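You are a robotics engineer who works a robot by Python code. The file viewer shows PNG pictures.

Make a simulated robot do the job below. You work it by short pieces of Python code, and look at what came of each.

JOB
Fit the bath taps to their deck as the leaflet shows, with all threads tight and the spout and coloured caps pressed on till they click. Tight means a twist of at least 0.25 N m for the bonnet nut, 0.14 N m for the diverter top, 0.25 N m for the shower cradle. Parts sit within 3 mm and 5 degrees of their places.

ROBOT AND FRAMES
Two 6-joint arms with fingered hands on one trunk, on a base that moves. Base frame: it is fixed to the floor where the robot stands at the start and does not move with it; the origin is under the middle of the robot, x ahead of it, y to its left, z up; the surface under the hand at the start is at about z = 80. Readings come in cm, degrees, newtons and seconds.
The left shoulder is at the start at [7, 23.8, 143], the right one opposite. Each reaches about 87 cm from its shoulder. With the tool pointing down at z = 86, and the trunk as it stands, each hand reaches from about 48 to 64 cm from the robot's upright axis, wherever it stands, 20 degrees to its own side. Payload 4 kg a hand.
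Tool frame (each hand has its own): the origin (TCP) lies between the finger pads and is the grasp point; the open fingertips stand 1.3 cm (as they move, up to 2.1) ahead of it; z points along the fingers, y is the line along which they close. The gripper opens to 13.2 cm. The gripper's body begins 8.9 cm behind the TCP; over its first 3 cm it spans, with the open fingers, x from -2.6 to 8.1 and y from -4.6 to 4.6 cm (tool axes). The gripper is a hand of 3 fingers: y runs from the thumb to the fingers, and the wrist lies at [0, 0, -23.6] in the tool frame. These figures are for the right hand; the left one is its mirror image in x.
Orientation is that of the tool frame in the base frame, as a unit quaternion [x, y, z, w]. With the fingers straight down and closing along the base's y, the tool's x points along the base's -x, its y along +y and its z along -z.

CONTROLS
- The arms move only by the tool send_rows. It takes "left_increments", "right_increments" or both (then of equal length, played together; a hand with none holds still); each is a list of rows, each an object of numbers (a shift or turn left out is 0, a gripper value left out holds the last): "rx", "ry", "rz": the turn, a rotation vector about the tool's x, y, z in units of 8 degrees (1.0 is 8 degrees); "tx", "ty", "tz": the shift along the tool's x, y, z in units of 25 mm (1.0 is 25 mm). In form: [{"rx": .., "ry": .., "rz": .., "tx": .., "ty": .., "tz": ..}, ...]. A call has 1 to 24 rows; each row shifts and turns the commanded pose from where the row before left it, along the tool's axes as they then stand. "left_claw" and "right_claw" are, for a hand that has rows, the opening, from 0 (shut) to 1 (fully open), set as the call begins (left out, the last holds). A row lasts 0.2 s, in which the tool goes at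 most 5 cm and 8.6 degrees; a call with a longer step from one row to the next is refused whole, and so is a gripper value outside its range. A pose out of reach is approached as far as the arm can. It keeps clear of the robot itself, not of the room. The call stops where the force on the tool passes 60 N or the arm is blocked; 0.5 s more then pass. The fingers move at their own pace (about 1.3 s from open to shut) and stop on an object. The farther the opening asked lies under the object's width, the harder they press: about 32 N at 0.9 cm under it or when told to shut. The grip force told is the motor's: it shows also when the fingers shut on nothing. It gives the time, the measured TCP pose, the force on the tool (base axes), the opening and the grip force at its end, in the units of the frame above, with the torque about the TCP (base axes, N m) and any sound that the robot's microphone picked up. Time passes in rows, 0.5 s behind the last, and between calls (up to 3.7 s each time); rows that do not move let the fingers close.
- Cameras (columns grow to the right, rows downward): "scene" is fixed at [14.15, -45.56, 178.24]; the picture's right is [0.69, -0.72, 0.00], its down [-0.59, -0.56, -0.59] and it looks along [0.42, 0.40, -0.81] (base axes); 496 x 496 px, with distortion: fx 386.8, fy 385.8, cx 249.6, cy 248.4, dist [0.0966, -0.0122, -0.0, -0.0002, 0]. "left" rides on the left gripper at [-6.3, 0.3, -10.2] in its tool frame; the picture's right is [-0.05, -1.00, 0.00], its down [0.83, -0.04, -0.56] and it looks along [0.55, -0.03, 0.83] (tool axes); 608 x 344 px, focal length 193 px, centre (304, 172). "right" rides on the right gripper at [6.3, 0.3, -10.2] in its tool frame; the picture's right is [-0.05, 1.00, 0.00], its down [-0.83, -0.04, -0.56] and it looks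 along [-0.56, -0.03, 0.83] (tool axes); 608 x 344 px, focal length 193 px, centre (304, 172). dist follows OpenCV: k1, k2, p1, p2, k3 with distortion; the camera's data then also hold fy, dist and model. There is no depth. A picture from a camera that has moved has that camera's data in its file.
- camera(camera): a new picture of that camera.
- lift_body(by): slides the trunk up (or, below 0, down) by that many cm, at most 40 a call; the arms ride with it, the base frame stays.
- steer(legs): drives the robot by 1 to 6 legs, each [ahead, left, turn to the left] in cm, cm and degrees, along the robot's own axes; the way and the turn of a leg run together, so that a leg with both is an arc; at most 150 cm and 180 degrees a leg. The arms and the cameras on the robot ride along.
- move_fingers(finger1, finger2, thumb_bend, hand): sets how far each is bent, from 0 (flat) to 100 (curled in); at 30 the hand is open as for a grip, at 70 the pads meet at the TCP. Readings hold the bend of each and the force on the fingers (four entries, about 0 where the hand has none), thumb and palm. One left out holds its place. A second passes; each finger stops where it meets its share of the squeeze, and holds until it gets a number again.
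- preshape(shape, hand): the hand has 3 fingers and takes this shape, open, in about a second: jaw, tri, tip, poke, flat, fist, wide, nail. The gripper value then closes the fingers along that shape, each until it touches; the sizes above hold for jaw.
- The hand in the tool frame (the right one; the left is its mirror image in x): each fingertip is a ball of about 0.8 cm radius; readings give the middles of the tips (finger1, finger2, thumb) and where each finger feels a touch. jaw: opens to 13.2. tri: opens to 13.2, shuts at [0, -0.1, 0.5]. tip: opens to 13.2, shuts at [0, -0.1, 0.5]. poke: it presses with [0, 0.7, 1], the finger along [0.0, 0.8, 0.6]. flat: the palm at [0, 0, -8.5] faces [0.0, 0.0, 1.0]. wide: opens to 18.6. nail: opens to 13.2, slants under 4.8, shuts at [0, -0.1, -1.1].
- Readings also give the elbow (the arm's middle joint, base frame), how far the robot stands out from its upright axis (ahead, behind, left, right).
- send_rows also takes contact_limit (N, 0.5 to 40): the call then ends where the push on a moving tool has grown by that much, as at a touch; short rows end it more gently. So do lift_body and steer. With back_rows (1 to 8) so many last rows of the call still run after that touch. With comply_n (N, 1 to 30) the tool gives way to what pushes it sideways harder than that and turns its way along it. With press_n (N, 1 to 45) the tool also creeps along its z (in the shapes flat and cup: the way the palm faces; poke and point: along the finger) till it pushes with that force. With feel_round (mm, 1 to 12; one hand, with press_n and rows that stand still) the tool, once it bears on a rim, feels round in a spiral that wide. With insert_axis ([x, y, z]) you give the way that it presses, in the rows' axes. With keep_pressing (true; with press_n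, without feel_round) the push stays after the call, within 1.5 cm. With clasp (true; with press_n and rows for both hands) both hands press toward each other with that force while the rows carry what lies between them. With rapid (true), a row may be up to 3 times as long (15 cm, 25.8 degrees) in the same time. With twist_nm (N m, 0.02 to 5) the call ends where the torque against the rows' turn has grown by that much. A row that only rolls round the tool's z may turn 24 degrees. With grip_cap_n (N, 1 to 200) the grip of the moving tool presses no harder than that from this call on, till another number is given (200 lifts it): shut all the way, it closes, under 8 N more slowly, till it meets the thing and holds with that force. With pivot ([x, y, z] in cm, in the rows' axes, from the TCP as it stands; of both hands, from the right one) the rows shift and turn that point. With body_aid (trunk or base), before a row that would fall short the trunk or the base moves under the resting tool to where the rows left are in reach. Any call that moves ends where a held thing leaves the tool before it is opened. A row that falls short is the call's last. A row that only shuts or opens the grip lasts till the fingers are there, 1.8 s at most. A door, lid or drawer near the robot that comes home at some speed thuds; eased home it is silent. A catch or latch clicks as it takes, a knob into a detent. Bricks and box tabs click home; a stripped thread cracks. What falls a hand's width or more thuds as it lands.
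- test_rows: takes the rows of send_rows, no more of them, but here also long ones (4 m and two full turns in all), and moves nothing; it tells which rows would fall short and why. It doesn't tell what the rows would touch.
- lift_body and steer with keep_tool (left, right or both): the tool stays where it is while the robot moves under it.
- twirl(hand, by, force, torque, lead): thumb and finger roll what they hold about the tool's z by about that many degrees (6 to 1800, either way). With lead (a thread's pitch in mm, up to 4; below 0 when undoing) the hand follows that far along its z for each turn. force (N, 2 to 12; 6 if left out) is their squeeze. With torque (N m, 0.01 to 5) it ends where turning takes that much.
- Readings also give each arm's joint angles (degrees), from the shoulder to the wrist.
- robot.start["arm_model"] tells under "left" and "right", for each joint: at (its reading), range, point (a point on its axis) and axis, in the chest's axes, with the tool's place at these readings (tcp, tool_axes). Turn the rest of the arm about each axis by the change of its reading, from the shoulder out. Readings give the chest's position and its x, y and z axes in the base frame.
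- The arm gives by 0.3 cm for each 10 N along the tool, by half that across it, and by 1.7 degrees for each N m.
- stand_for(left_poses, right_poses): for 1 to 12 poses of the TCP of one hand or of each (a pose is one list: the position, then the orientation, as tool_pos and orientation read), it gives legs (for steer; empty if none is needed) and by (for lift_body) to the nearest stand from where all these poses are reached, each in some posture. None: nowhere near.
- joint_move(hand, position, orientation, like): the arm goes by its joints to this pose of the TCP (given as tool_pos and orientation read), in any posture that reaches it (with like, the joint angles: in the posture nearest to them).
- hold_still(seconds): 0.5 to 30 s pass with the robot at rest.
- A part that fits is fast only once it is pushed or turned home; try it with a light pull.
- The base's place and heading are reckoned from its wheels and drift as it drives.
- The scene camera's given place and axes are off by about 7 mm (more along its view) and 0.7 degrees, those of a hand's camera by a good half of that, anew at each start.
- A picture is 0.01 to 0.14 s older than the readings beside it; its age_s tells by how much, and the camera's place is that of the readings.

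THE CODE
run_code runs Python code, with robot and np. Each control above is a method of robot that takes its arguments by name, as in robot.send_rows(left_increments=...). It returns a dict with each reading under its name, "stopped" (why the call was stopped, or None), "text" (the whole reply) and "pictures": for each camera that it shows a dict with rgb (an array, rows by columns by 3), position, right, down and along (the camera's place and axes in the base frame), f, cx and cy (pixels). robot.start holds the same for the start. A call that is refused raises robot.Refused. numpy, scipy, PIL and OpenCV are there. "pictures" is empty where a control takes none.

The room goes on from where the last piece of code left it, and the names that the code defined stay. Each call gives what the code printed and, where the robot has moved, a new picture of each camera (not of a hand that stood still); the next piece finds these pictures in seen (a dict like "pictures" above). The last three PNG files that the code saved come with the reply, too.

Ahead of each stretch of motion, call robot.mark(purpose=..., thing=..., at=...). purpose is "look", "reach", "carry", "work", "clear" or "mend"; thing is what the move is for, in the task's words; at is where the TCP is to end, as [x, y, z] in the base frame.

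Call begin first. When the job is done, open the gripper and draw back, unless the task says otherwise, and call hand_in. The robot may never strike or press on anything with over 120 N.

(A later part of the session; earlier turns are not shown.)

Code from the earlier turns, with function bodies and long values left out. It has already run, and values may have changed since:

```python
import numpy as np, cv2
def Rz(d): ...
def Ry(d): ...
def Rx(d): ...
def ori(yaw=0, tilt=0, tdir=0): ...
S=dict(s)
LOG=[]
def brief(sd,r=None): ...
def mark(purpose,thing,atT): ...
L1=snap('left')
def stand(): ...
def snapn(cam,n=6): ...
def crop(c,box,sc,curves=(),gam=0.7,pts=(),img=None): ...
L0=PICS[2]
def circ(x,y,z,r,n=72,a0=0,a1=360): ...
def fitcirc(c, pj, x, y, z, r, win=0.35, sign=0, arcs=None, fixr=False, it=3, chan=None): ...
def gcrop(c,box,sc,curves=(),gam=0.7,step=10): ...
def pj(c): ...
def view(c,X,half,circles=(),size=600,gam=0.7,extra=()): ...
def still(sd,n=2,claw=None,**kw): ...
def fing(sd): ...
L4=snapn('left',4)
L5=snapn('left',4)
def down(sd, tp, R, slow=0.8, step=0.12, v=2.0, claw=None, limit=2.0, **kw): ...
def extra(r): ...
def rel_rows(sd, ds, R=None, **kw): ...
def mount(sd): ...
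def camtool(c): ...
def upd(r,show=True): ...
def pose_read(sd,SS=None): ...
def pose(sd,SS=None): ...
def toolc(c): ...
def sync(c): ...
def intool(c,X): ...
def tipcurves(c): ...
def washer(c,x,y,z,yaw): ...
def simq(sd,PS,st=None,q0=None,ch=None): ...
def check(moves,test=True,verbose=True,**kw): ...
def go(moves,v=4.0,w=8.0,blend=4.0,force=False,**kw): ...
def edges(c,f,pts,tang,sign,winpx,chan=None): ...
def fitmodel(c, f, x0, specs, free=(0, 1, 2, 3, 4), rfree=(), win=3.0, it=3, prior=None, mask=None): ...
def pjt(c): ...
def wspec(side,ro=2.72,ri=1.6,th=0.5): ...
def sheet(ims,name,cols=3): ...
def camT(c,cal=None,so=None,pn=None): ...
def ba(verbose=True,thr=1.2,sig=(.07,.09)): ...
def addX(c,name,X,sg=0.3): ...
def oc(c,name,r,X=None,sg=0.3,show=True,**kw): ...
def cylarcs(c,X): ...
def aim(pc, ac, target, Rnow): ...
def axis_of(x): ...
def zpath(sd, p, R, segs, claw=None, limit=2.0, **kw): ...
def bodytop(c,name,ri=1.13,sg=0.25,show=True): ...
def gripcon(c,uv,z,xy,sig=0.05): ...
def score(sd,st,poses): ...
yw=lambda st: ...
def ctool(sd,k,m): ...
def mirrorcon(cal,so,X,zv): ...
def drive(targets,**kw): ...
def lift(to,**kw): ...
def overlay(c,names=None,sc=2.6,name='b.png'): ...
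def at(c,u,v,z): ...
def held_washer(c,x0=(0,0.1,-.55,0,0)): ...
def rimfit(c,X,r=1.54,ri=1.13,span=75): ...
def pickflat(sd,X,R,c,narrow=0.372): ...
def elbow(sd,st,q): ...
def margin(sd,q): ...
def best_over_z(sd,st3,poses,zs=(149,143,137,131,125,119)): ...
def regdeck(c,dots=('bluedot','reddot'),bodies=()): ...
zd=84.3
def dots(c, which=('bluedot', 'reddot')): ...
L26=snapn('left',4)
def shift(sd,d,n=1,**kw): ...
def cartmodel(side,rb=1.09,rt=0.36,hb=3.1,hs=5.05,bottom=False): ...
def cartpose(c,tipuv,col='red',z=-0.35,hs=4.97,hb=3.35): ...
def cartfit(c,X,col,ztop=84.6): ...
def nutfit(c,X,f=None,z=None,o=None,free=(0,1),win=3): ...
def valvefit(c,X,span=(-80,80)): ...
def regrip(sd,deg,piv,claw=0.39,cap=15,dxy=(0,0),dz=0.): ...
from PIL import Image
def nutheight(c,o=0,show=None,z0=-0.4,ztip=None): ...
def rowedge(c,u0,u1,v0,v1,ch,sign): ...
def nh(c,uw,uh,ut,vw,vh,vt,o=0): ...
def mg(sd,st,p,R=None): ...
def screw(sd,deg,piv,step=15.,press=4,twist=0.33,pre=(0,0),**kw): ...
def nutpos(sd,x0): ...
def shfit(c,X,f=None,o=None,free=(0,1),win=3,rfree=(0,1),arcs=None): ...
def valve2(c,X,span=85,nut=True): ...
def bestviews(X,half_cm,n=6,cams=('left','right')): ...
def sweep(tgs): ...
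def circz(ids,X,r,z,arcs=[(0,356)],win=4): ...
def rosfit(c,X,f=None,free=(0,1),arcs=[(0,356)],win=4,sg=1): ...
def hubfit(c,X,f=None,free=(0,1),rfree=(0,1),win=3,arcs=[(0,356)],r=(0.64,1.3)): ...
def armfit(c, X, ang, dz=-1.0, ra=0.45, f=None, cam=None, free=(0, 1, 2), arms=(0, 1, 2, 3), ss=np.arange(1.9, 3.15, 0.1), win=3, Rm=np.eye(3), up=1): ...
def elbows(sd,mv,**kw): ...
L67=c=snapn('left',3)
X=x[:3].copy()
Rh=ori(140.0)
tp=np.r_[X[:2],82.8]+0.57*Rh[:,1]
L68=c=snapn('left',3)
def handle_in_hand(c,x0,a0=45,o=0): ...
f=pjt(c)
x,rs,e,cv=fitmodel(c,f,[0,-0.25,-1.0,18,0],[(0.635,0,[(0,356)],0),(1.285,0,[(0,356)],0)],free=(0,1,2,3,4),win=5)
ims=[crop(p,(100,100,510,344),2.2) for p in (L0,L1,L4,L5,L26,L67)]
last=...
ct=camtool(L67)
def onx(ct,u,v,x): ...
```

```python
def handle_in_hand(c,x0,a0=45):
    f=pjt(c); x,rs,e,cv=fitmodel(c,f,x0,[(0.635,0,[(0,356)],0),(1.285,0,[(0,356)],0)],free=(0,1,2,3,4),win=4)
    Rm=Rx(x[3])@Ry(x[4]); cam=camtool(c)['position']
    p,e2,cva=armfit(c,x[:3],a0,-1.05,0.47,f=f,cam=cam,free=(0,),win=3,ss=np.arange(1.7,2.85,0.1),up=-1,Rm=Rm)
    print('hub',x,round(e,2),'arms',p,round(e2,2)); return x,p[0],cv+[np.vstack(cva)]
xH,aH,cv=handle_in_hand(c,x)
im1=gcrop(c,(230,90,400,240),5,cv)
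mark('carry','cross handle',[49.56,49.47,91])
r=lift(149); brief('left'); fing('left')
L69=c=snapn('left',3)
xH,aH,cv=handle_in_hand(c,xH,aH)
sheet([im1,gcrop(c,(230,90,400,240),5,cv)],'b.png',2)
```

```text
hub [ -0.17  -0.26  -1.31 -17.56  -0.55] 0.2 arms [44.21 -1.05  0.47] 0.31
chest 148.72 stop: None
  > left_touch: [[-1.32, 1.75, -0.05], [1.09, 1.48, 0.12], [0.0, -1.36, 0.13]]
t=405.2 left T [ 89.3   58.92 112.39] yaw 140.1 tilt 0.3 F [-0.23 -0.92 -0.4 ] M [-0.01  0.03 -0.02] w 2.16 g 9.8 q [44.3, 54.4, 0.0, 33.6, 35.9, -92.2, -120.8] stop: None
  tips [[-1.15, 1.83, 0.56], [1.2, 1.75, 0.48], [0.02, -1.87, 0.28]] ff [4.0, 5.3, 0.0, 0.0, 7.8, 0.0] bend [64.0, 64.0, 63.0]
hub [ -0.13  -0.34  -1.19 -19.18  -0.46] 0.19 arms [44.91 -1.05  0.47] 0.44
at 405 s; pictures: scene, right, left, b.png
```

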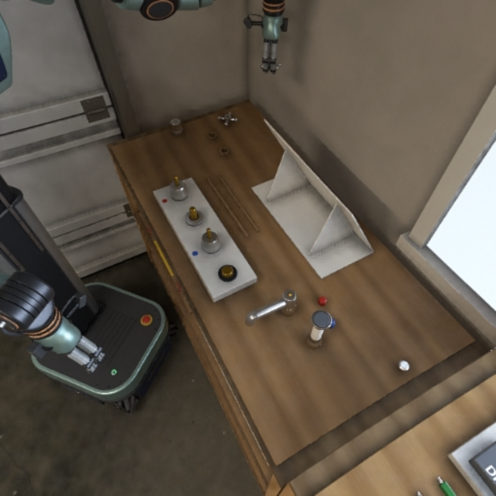

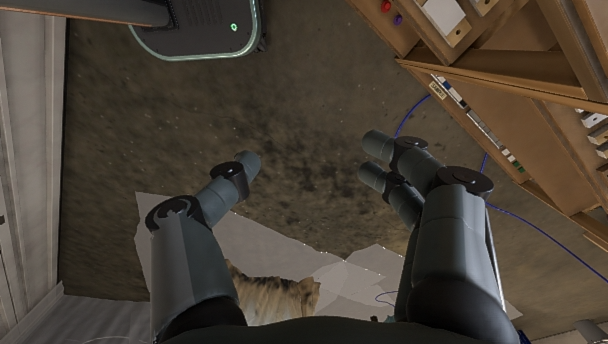

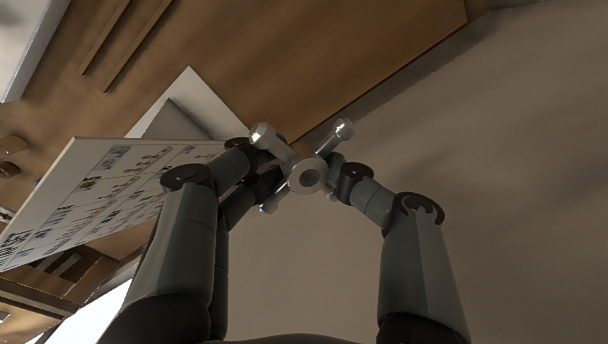

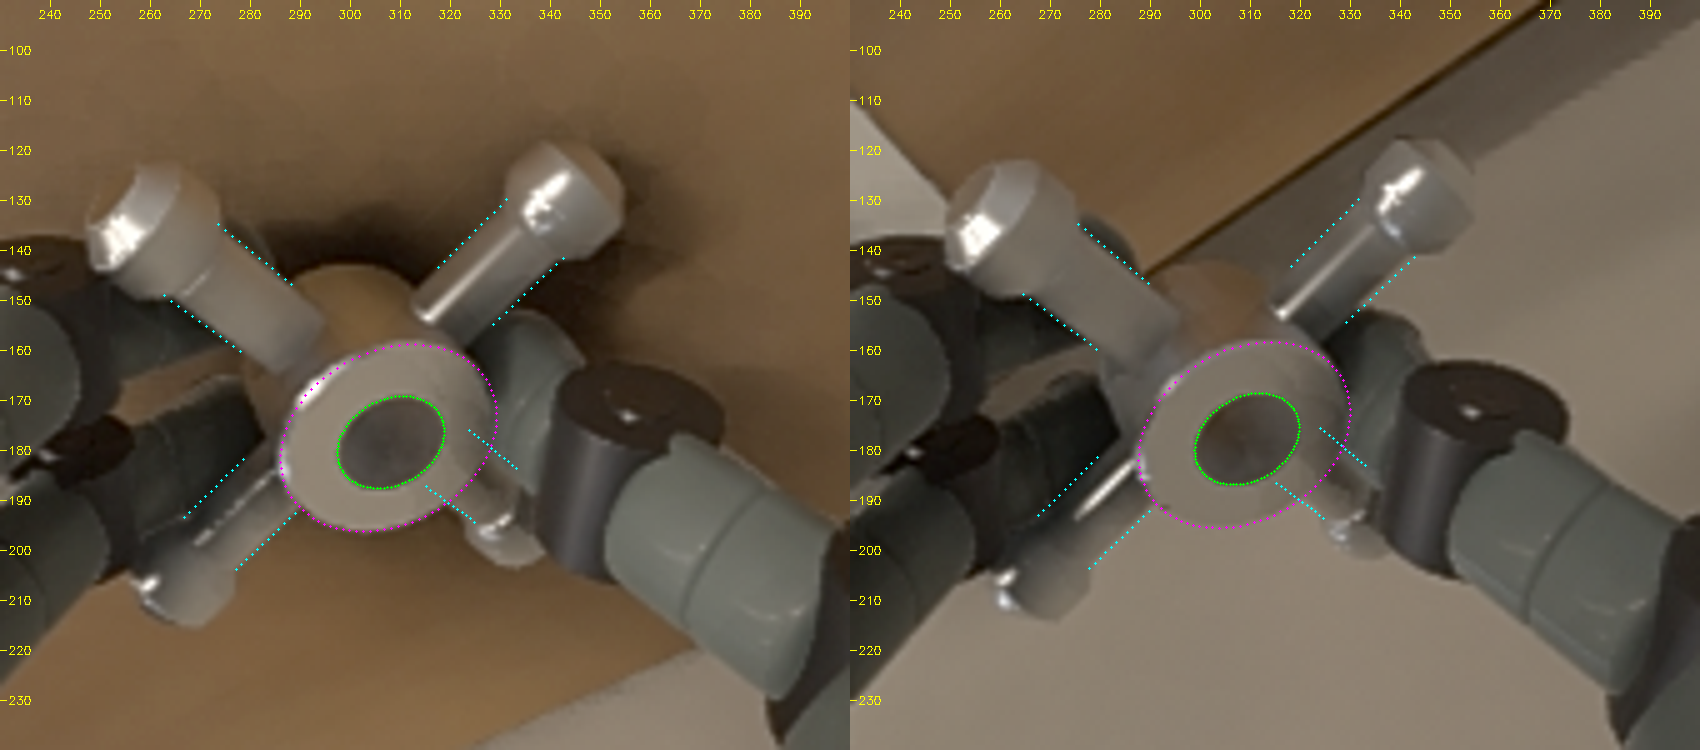

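```python
def handle_pose(xH,aH,target,yaw0):
    Rm=Rx(xH[3])@Ry(xH[4]); ac=Rm@np.array([0,0,1.]); pb=xH[:3]+2.08*ac
    _,R=aim(pb,ac,target,ori(yaw0)); d=R@Rm@np.array([np.cos(np.radians(aH)),np.sin(np.radians(aH)),0]); a=np.degrees(np.arctan2(d[1],d[0]))
    R=Rz(-((a+0.5+45)%90-45))@R
    return np.array(target,float)-R@pb,R
HOT=np.array([49.58,49.5,0]); tp,Rp=handle_pose(xH,aH,HOT+[0,0,93.3],135); print(tp)
mv={'left':[(np.array([82,57,104.]),ori(138)),(np.array([66,53,99.]),Rp),(tp+[0.3,0,3],Rp),(tp,Rp)]}
print(check(mv,blend=4))
r=go(mv,blend=4); fing('left')
L70=c=snapn('left',3)
xH,aH,cv=handle_in_hand(c,xH,aH)
Image.fromarray(gcrop(c,(170,60,400,240),6,cv+[pj(c)(circ(HOT[0],HOT[1],89.2,2.17,60)),pj(c)(circ(HOT[0],HOT[1],84.3,2.76,60))])).save('b.png')
```

```text
[49.73 49.45 94.15]
left 14 rows, ik 0.02 dq 12 end [-25.  11.   0. 116.  -9. -94. -80.] min [ -25.   11.    0.   34.   -9.  -99. -121.] max [ 44.  58.   0. 120.  55. -82. -72.] elbow l 64.0 75.0 z 119.0
True
t=408.5 left T [49.69 49.85 94.33] yaw 134.5 tilt 19.7 F [ 0.26  0.82 -1.1 ] M [-0.03  0.    0.  ] w 2.19 g 10.4 q [-25.3, 11.3, 0.0, 116.6, -9.3, -94.0, -79.8] stop: None
  > left_touch: [[-1.21, 1.65, 0.06], [1.14, 1.53, 0.16], [-0.04, -1.33, 0.1]]
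  tips [[-1.15, 1.83, 0.56], [1.29, 1.64, 0.5], [0.02, -1.87, 0.28]] ff [4.1, 5.2, 0.1, 0.1, 7.5, 0.1] bend [64.0, 65.0, 63.0]
hub [ -0.16  -0.34  -1.23 -19.14  -0.65] 0.16 arms [44.29 -1.05  0.47] 0.7
at 408 s; pictures: scene, left, b.png
```

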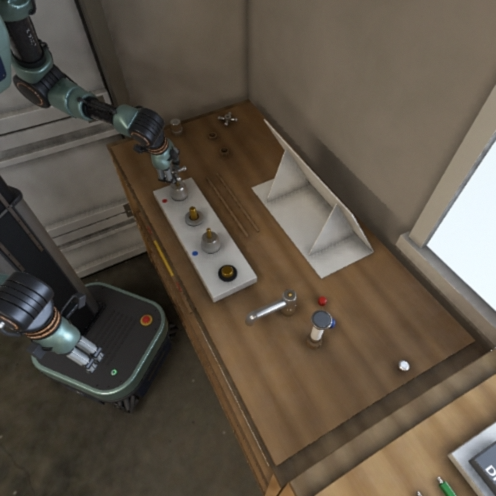

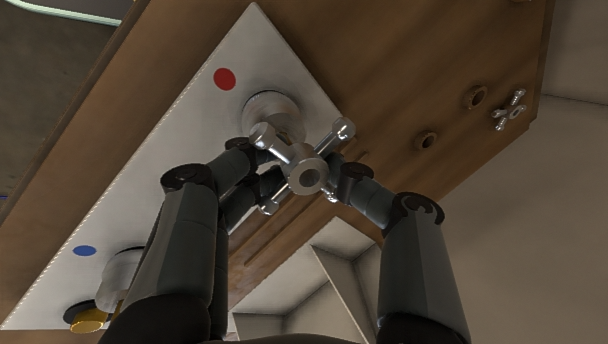

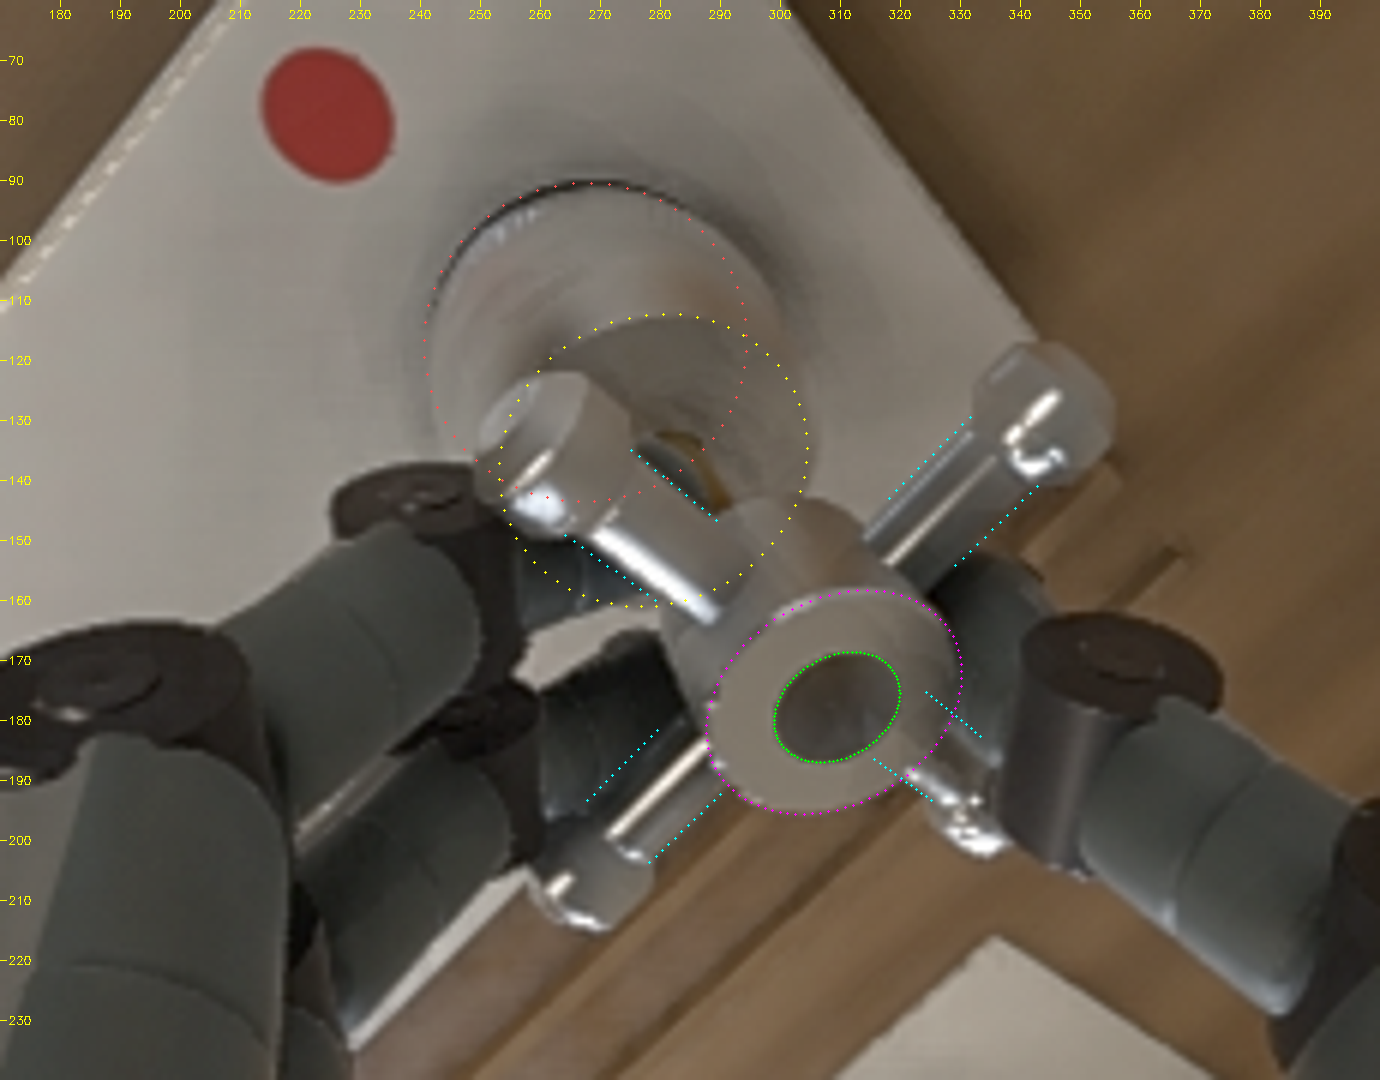

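```python
def stem_from(c,X,dotname,dotuv,chan):
    Xd,rr,e=fitcirc(c,pj(c),*at(c,*dotuv,84.31)[:2],84.31,.87,sign=1,chan=chan,win=.35); Vd=Xd+[5.22,-0.02,0]; print('by dot',Vd,round(rr,3))
    a=cylarcs(c,X)+180
    xw,rs,e,cvw=fitmodel(c,pj(c),[X[0],X[1],zd,0,0],[(2.76,0.1,[(a-45,a+45)],1)],free=(0,1),win=2.5); print('by washer',xw[:3],round(e,2))
    return Vd,xw[:3],cvw
Vd,Vw,cvw=stem_from(c,HOT,'reddot',(224.5,79),(0,1,1))
a=cylarcs(c,HOT)+180
xs,rs,e,cvs=fitmodel(c,pj(c),[HOT[0],HOT[1],89.2,0,0],[(2.17,0,[(a-40,a+110)],0)],free=(0,1),win=2.5); print('shroud top',xs[:3],e)
xs2,rs,e,cvs2=fitmodel(c,pj(c),[HOT[0],HOT[1],89.2,0,0],[(2.17,0,[(a-110,a+30)],0)],free=(0,1),win=2.5); print('shroud top',xs2[:3],e)
f=pjt(c); xH2,rs,e,cv=fitmodel(c,f,xH,[(0.635,0,[(0,356)],0),(1.285,0,[(0,356)],0),(1.3,2.08,[(160,215)],0)],free=(0,1,2,3,4),win=2); print(xH2,e)
p,R=toolc(c)
for xx in (xH,xH2):
    ac=Rx(xx[3])@Ry(xx[4])@np.array([0,0,1.]); print('hub foot',p+R@(xx[:3]+2.08*ac),'axis',R@ac)
Image.fromarray(gcrop(c,(220,75,350,205),8,cv+cvw+cvs+cvs2)).save('b.png')
```

```text
by dot [49.62 49.59 84.31] 0.889
by washer [49.56 49.59 84.3 ] 0.14
shroud top [49.7  49.59 89.2 ] 0.25327386905610016
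shroud top [49.68 49.56 89.2 ] 0.15797685590876723
[ -0.1   -0.34  -1.16 -19.08   0.29] 0.17380395871459778
hub foot [49.5  49.91 93.5 ] axis [ 0.01  0.01 -1.  ]
hub foot [49.58 49.87 93.44] axis [ 0.02 -0.   -1.  ]
at 408 s; pictures: b.png
```

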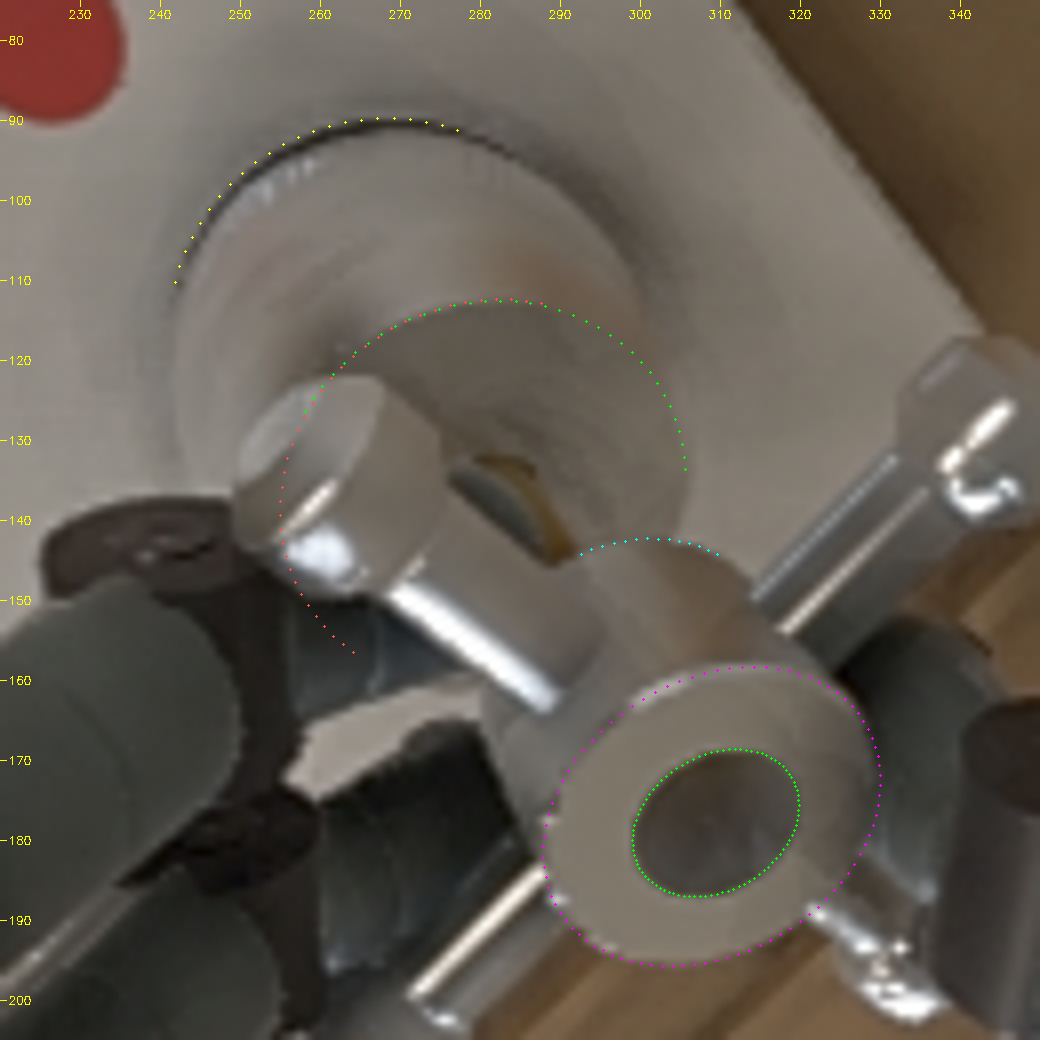

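```python
xHm=0.5*(xH+xH2); sync(c)
tp,Rp=handle_pose(xHm,44.5,[49.63,49.58,90.45],135); print(tp,pose('left')[0])
r=zpath('left',tp,Rp,[(2.7,0.2),(1.7,0.15),(0.0,0.25)],limit=2.5); fing('left')
L71=c=snapn('left',3)
xH,aH,cv=handle_in_hand(c,xH,aH)
Image.fromarray(gcrop(c,(190,60,400,240),6,cv)).save('b.png')
```

```text
[49.77 49.53 91.29] [49.67 49.84 94.31]
t=411.4 left T [49.76 49.42 92.93] yaw 134.3 tilt 19.0 F [ 0.83  1.01 -2.1 ] M [-0.01  0.03  0.01] w 2.16 g 9.9 q [-24.1, 10.6, 0.0, 113.5, -9.2, -92.2, -80.1] stop: stopped in row 12 (left hand): the force on the tool changed by as much as was asked; the commanded pose now lies on the row's line, as far along as the tool got
  > left_touch: [[-1.17, 1.62, 0.1], [1.18, 1.52, 0.24], [-0.13, -1.25, 0.21]]
  above ref: 1.64 17 rows
  tips [[-1.15, 1.83, 0.56], [1.29, 1.64, 0.5], [0.0, -1.87, 0.41]] ff [4.3, 5.1, 0.0, 0.1, 7.5, 0.1] bend [64.0, 65.0, 63.0]
hub [ -0.18  -0.37  -1.24 -18.8   -1.15] 0.15 arms [43.78 -1.05  0.47] 0.7
at 411 s; pictures: scene, left, b.png
```

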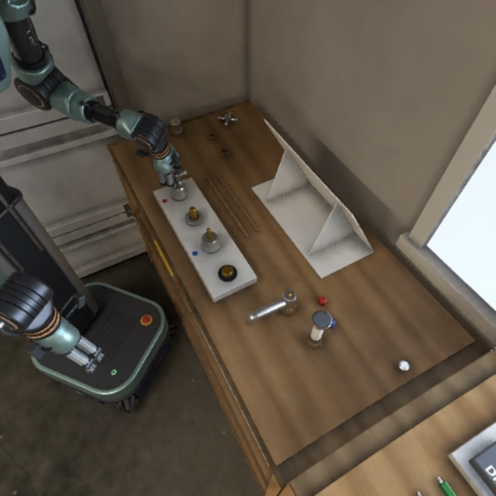

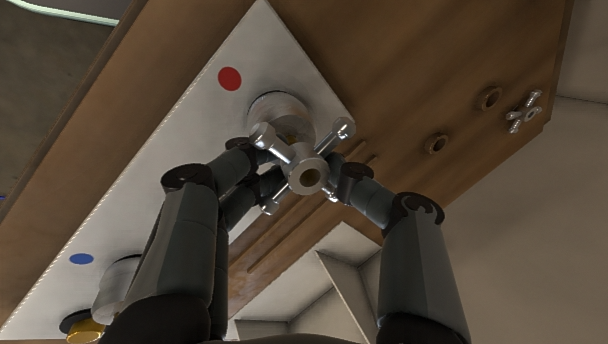

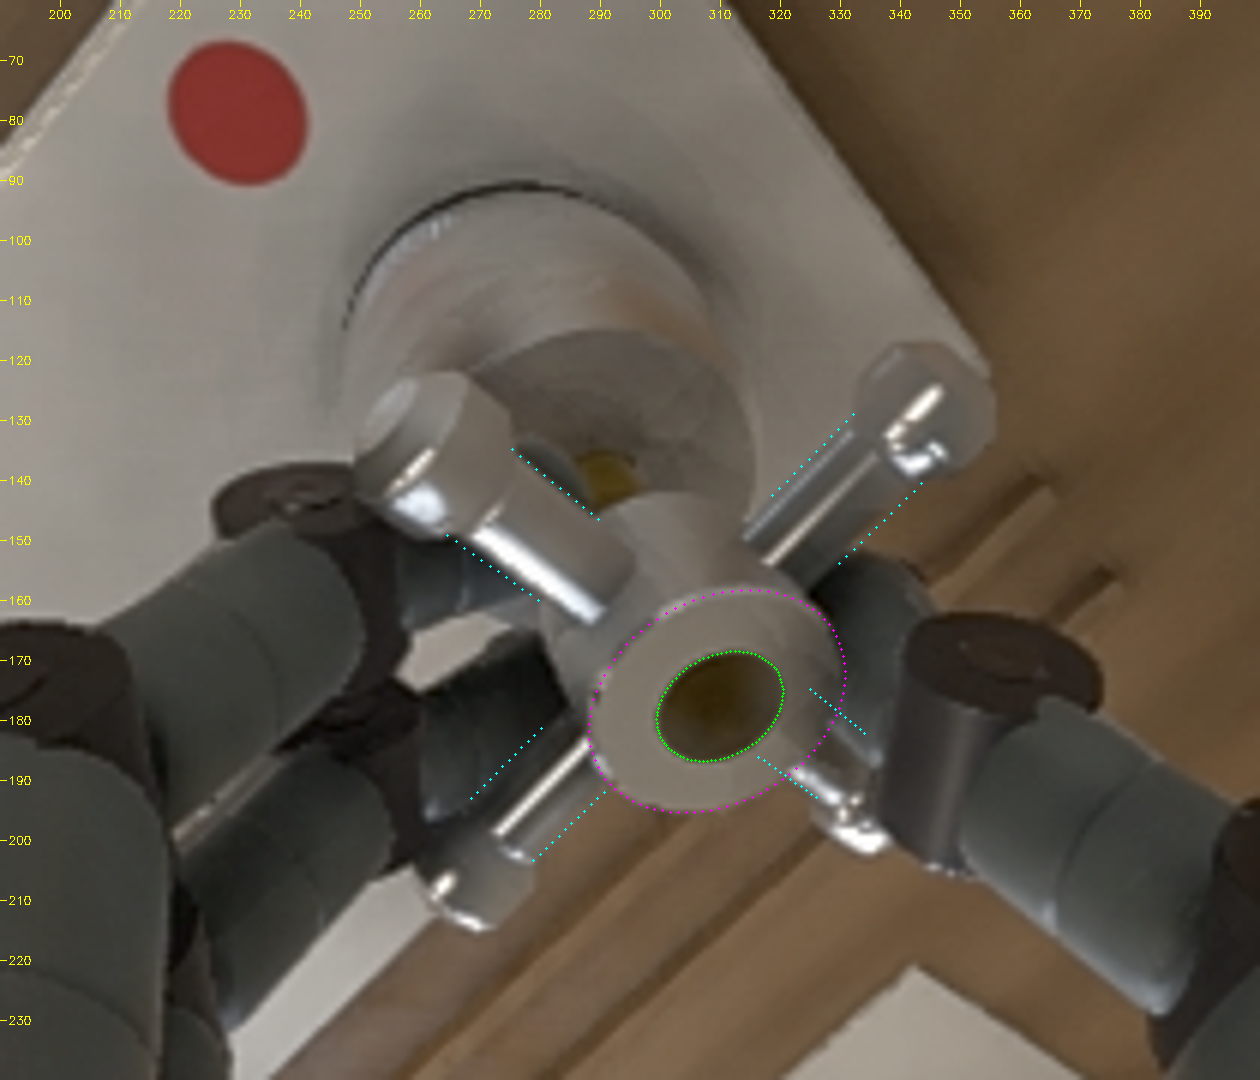

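```python
Vd,Vw,cvw=stem_from(c,HOT,'reddot',(229.5,78.5),(0,1,1))
a=cylarcs(c,HOT)+180
xs,rs,e,cvs=fitmodel(c,pj(c),[HOT[0],HOT[1],89.2,0,0],[(2.17,0,[(a-100,a+40)],0)],free=(0,1),win=2.5); print('shroud top',xs[:3],e)
f=pjt(c); xH2,rs,e,cv=fitmodel(c,f,xH,[(0.635,0,[(0,356)],0),(1.285,0,[(0,356)],0),(1.3,2.08,[(160,215)],0)],free=(0,1,2,3,4),win=2); print(xH2,e)
p,R=toolc(c); print(p)
for xx in (xH,xH2):
    ac=Rx(xx[3])@Ry(xx[4])@np.array([0,0,1.]); print('hub foot',p+R@(xx[:3]+2.08*ac),'axis',R@ac)
```

```text
by dot [49.61 49.69 84.31] 0.885
by washer [49.54 49.69 84.3 ] 0.18
shroud top [49.63 49.64 89.2 ] 0.17210642852684194
[ -0.13  -0.37  -1.17 -18.88  -0.27] 0.13890977828872877
[49.65 49.5  92.82]
hub foot [49.47 49.62 92.03] axis [-0.01  0.02 -1.  ]
hub foot [49.54 49.58 91.96] axis [ 0.  0. -1.]
at 411 s; pictures: none, as the robot has not moved
```

```python
r=rel_rows('left',[(0.06,0.08,-0.05)]+[(0,0,-0.21)]*7,contact_limit=4); fing('left')
L72=c=snapn('left',3)
xH,aH,cv=handle_in_hand(c,xH,aH)
p,R=toolc(c); Rm=Rx(xH[3])@Ry(xH[4]); ac=Rm@np.array([0,0,1.]); d=R@Rm@np.array([np.cos(np.radians(aH)),np.sin(np.radians(aH)),0])
print('foot',p+R@(xH[:3]+2.08*ac),'arm dir',np.degrees(np.arctan2(d[1],d[0])))
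for t in S['left_fingertips']: print('tip',p+R@np.array(t))
Image.fromarray(gcrop(c,(190,60,400,240),6,cv)).save('b.png')
```

```text
t=414.1 left T [49.72 49.43 91.25] yaw 134.4 tilt 19.0 F [-1.29  0.74 -0.6 ] M [-0.01  0.02 -0.02] w 2.22 g 9.7 q [-23.7, 10.2, 0.0, 110.3, -9.4, -89.5, -79.8] stop: None
  > left_touch: [[-1.21, 1.68, 0.14], [1.1, 1.48, 0.17], [-0.13, -1.21, 0.12]]
  tips [[-1.15, 1.83, 0.56], [1.29, 1.64, 0.5], [0.05, -1.8, 0.27]] ff [4.4, 5.7, 0.1, 0.1, 7.2, 0.0] bend [64.0, 64.0, 63.0]
hub [ -0.16  -0.29  -1.24 -16.74  -1.24] 0.36 arms [42.7  -1.05  0.47] 0.74
foot [49.67 49.57 90.51] arm dir -88.40959945543506
tip [47.94 49.2  90.2 ]
tip [49.75 47.56 90.32]
tip [51.16 50.67 91.65]
at 414 s; pictures: scene, left, b.png
```

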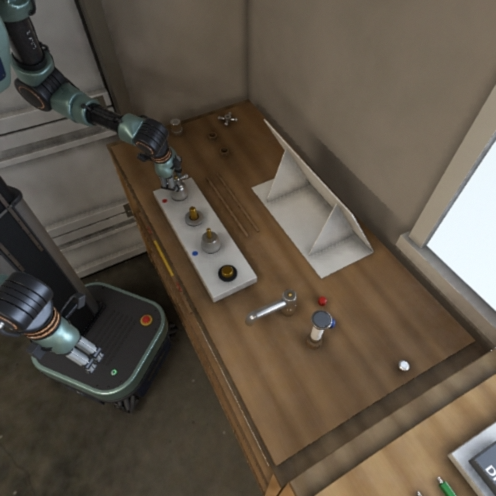

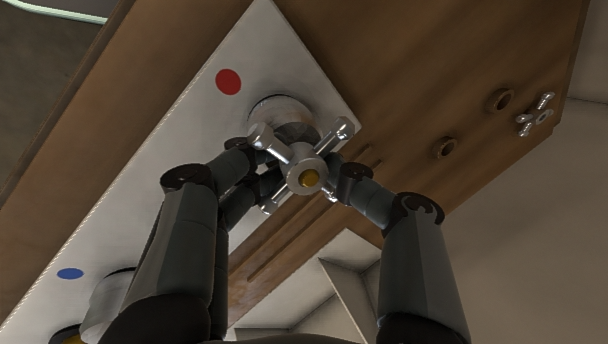

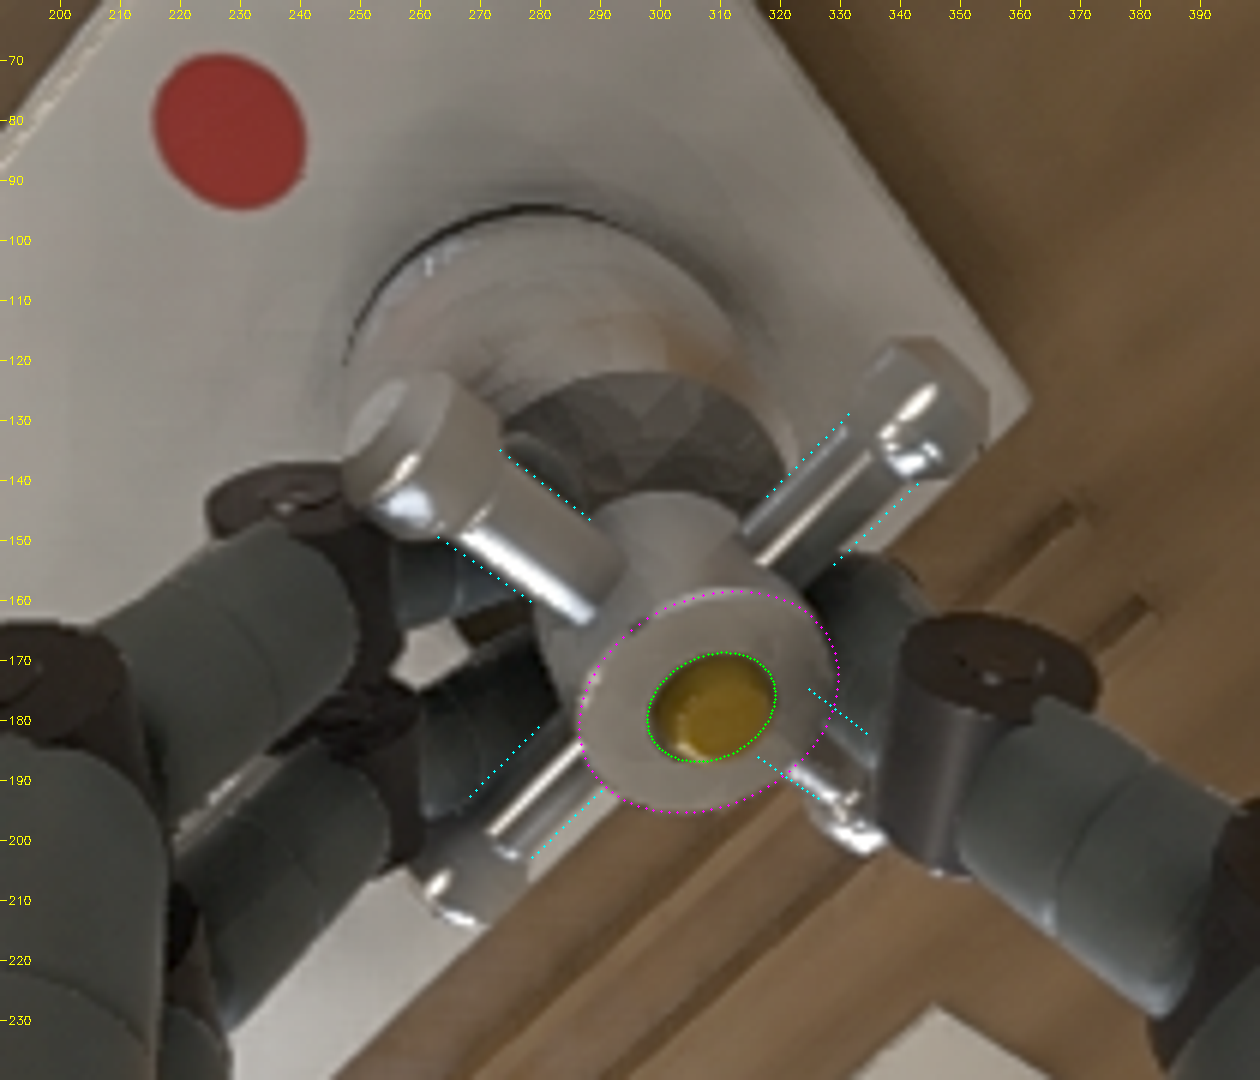

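```python
mark('clear','cross handle',[50,50,97])
r=still('left',3,claw=0.52,grip_cap_n=200); fing('left')
L73=c=snapn('left',3)
def handle_on(c,X,a0=0,arms=(0,1,2,3),z=91.25):
    x,rs,e,cv=fitmodel(c,pj(c),[X[0],X[1],z,0,0],[(1.285,0,[(0,356)],0)],free=(0,1),win=4)
    p,e2,cva=armfit(c,x[:3],a0,-1.05,0.47,free=(0,),win=3,ss=np.arange(1.7,2.85,0.1),arms=arms)
    print('hub',x[:3],round(e,2),'arms at',p[0].round(1),round(e2,2)); return x[:3],p[0],cv+[np.vstack(cva)]
X,a,cv=handle_on(c,HOT)
Image.fromarray(gcrop(c,(190,60,400,240),6,cv)).save('b.png')
```

```text
t=416.3 left T [49.77 49.44 91.23] yaw 134.2 tilt 19.1 F [ 0.67  0.53 -1.1 ] M [-0.01 -0.04 -0.04] w 6.93 g 0.0 q [-23.7, 10.2, 0.0, 110.3, -9.5, -89.4, -79.8] stop: None
  tips [[-1.16, 4.24, 0.45], [1.22, 4.32, 0.48], [-0.01, -4.3, 0.38]] ff [0.0, 0.0, 0.0, 0.0, 0.0, 0.0] bend [49.0, 49.0, 49.0]
hub [49.82 49.44 91.25] 0.3 arms at 1.4 1.11
at 416 s; pictures: scene, left, b.png
```

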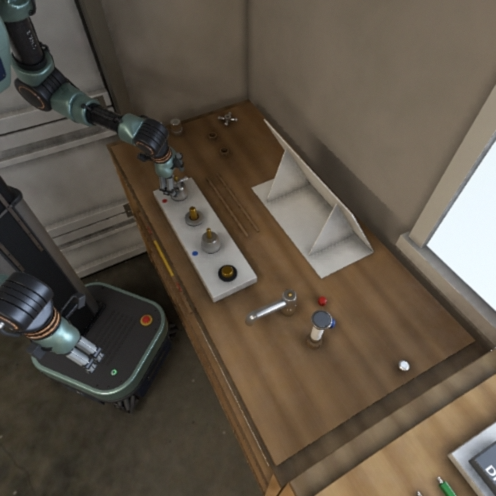

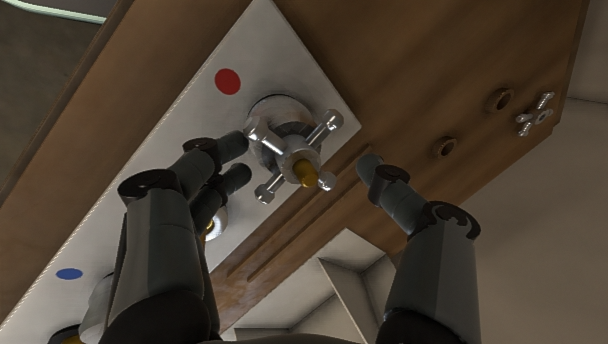

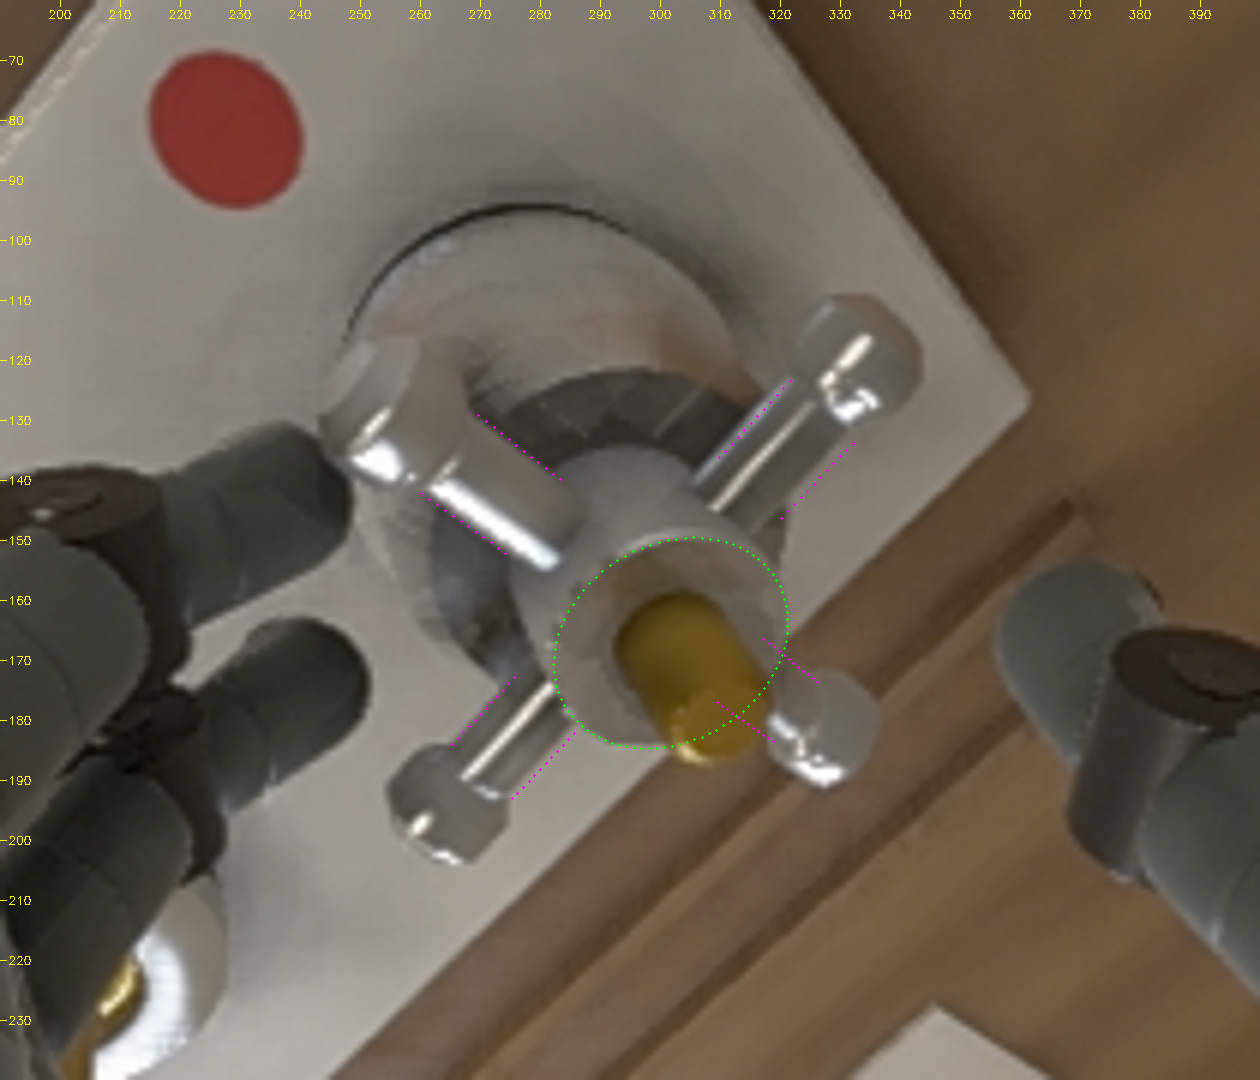

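```python
Vd,Vw,cvw=stem_from(c,HOT,'reddot',(227.7,81.5),(0,1,1))
H1=np.array([83.38,80.14,83.33]); Rh=ori(185); g1=np.r_[H1[:2],82.8]+0.4*Rh[:,1]
st=stand()
for cz in (131,128,125,122,119,116): 
    for dz in (0,3):
        m,q=mg('left',(*st[:3],cz),g1+[0,0,dz],Rh); print(cz,dz,round(m),q.round(0))
```

```text
by dot [49.69 49.58 84.31] 0.893
by washer [49.61 49.57 84.3 ] 0.12
131 0 -21 [  29.   62.    0.    6.   56.  -69. -103.]
131 3 2 [ 14.  66.   0.  22.  67. -74. -95.]
128 0 2 [ 14.  66.   0.  22.  67. -74. -95.]
128 3 8 [ -1.  72.   0.  34.  80. -75. -89.]
125 0 8 [ -1.  72.   0.  34.  80. -75. -89.]
125 3 1 [-14.  79.   0.  40.  94. -73. -85.]
122 0 1 [-14.  79.   0.  40.  94. -73. -85.]
122 3 -20 [-35.  90.   0.  42. 118. -68. -87.]
119 0 -20 [-35.  90.   0.  42. 118. -68. -87.]
119 3 -21 [-28.  90.   0.  40. 112. -74. -87.]
116 0 -21 [-28.  90.   0.  40. 112. -74. -87.]
116 3 -22 [-27.  93.   0.  39. 113. -78. -87.]
at 416 s; pictures: none, as the robot has not moved
```

```python
for h in (-48,-45,-42,-39):
    print(h,[(cz,[ (round(mg('left',(st[0],st[1],h,cz),g1+[0,0,dz],Rh)[0])) for dz in (0,3)]) for cz in (128,125,122,119)])
p0,R0c=pose('left')
cz=127; hv=g1+[0,0,2.3+149-cz]
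mv={'left':[(p0+[0,0,4.5],R0c),(np.array([62,52,97.]),ori(145)),(np.array([77,60,99.]),ori(160)),(np.array([82.5,72,103.]),ori(175)),(hv,Rh)]}
print(check(mv,blend=5)); qs,el=elbows('left',mv,blend=5); print(qs[:,0].round(0),qs[:,1].round(0),el[:,1].round(0))
```

```text
-48 [(128, [0, 13]), (125, [13, 8]), (122, [8, 3]), (119, [3, -4])]
-45 [(128, [-4, 11]), (125, [11, 14]), (122, [14, 10]), (119, [10, 7])]
-42 [(128, [-20, 8]), (125, [8, 16]), (122, [16, 16]), (119, [16, 14])]
-39 [(128, [-21, 3]), (125, [3, 13]), (122, [13, 19]), (119, [19, 19])]
left 16 rows, ik 0.02 dq 20 end [ -3.  73.   0.  35.  82. -75. -88.] min [-24.  10.   0.  35. -10. -97. -88.] max [ -3.  73.   0. 116.  82. -72. -62.] elbow l 70.0 78.0 z 119.0
True
[-24. -24. -23. -22. -22. -21. -19. -17. -13.  -8.  -6.  -6.  -5.  -4.  -4.  -4.  -3.] [10. 11. 20. 35. 46. 55. 58. 60. 60. 61. 62. 65. 67. 69. 71. 73. 73.] [70. 72. 75. 77. 78. 77. 77. 76. 75. 75. 75. 75. 75. 75. 76. 75.]
at 416 s; pictures: scene
```

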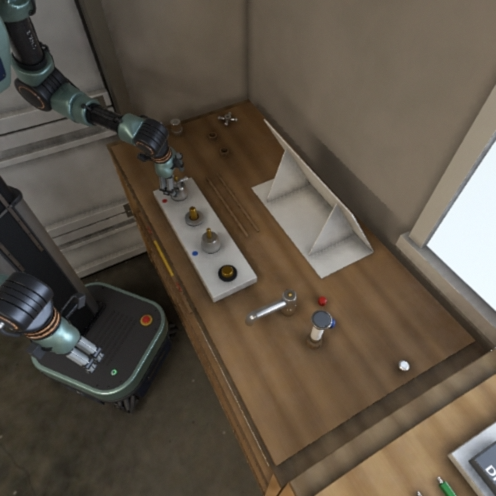

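```python
r=go({'left':[(p0+[0,0,5.5],R0c)]},v=3)
L74=c=snapn('left',3); X,a,cv=handle_on(c,HOT); im1=view(c,X,60,extra=cv,size=800)
mark('reach','cross handle',g1)
mv={'left':[(np.array([62,52,98.]),ori(145)),(np.array([77,60,99.]),ori(160)),(np.array([82.5,72,103.]),ori(175)),(hv,Rh)]}
r=go(mv,blend=5,claw=0.42)
r=lift(127.3); brief('left')
L75=c=snapn('left',3)
x,rs,e,cv=hubfit(c,H1,win=5); print(x[:3],rs,e,intool(c,x[:3]))
p,e,cva=armfit(c,x[:3],50,-1.05,0.47,free=(0,),win=3,ss=np.arange(1.7,2.85,0.1)); print(p,e)
sheet([im1,view(c,x[:3],75,extra=cv+[np.vstack(cva)],size=800)],'b.png',2)
```

```text
t=417.1 left T [49.74 49.56 96.62] yaw 134.2 tilt 19.2 F [ 0.26  0.5  -0.2 ] M [0.01 0.   0.03] w 6.92 g 0.0 q [-24.8, 13.4, 0.0, 120.7, -6.7, -98.9, -79.6] stop: None
hub [49.59 49.52 91.25] 0.57 arms at 2.4 0.5
t=421.2 left T [ 83.46  79.53 106.88] yaw -175.0 tilt 0.4 F [ 0.16  0.47 -1.2 ] M [-0.01 -0.04 -0.02] w 5.52 g 0.0 q [-4.2, 73.8, 0.0, 35.8, 83.8, -74.6, -87.2] stop: None
chest 127.49 stop: None
t=424.4 left T [83.45 79.58 85.79] yaw -174.9 tilt 0.4 F [-0.25  0.13 -0.6 ] M [ 0.05  0.05 -0.02] w 5.52 g 0.0 q [-3.0, 73.2, 0.0, 35.1, 82.7, -74.8, -87.6] stop: None
[83.54 80.26 83.33] [0.64 1.31] 0.18372602433855492 [ 0.14 -0.39  2.28]
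[49.89 -1.05  0.47] 0.28349700187791566
at 424 s; pictures: scene, right, left, b.png
```

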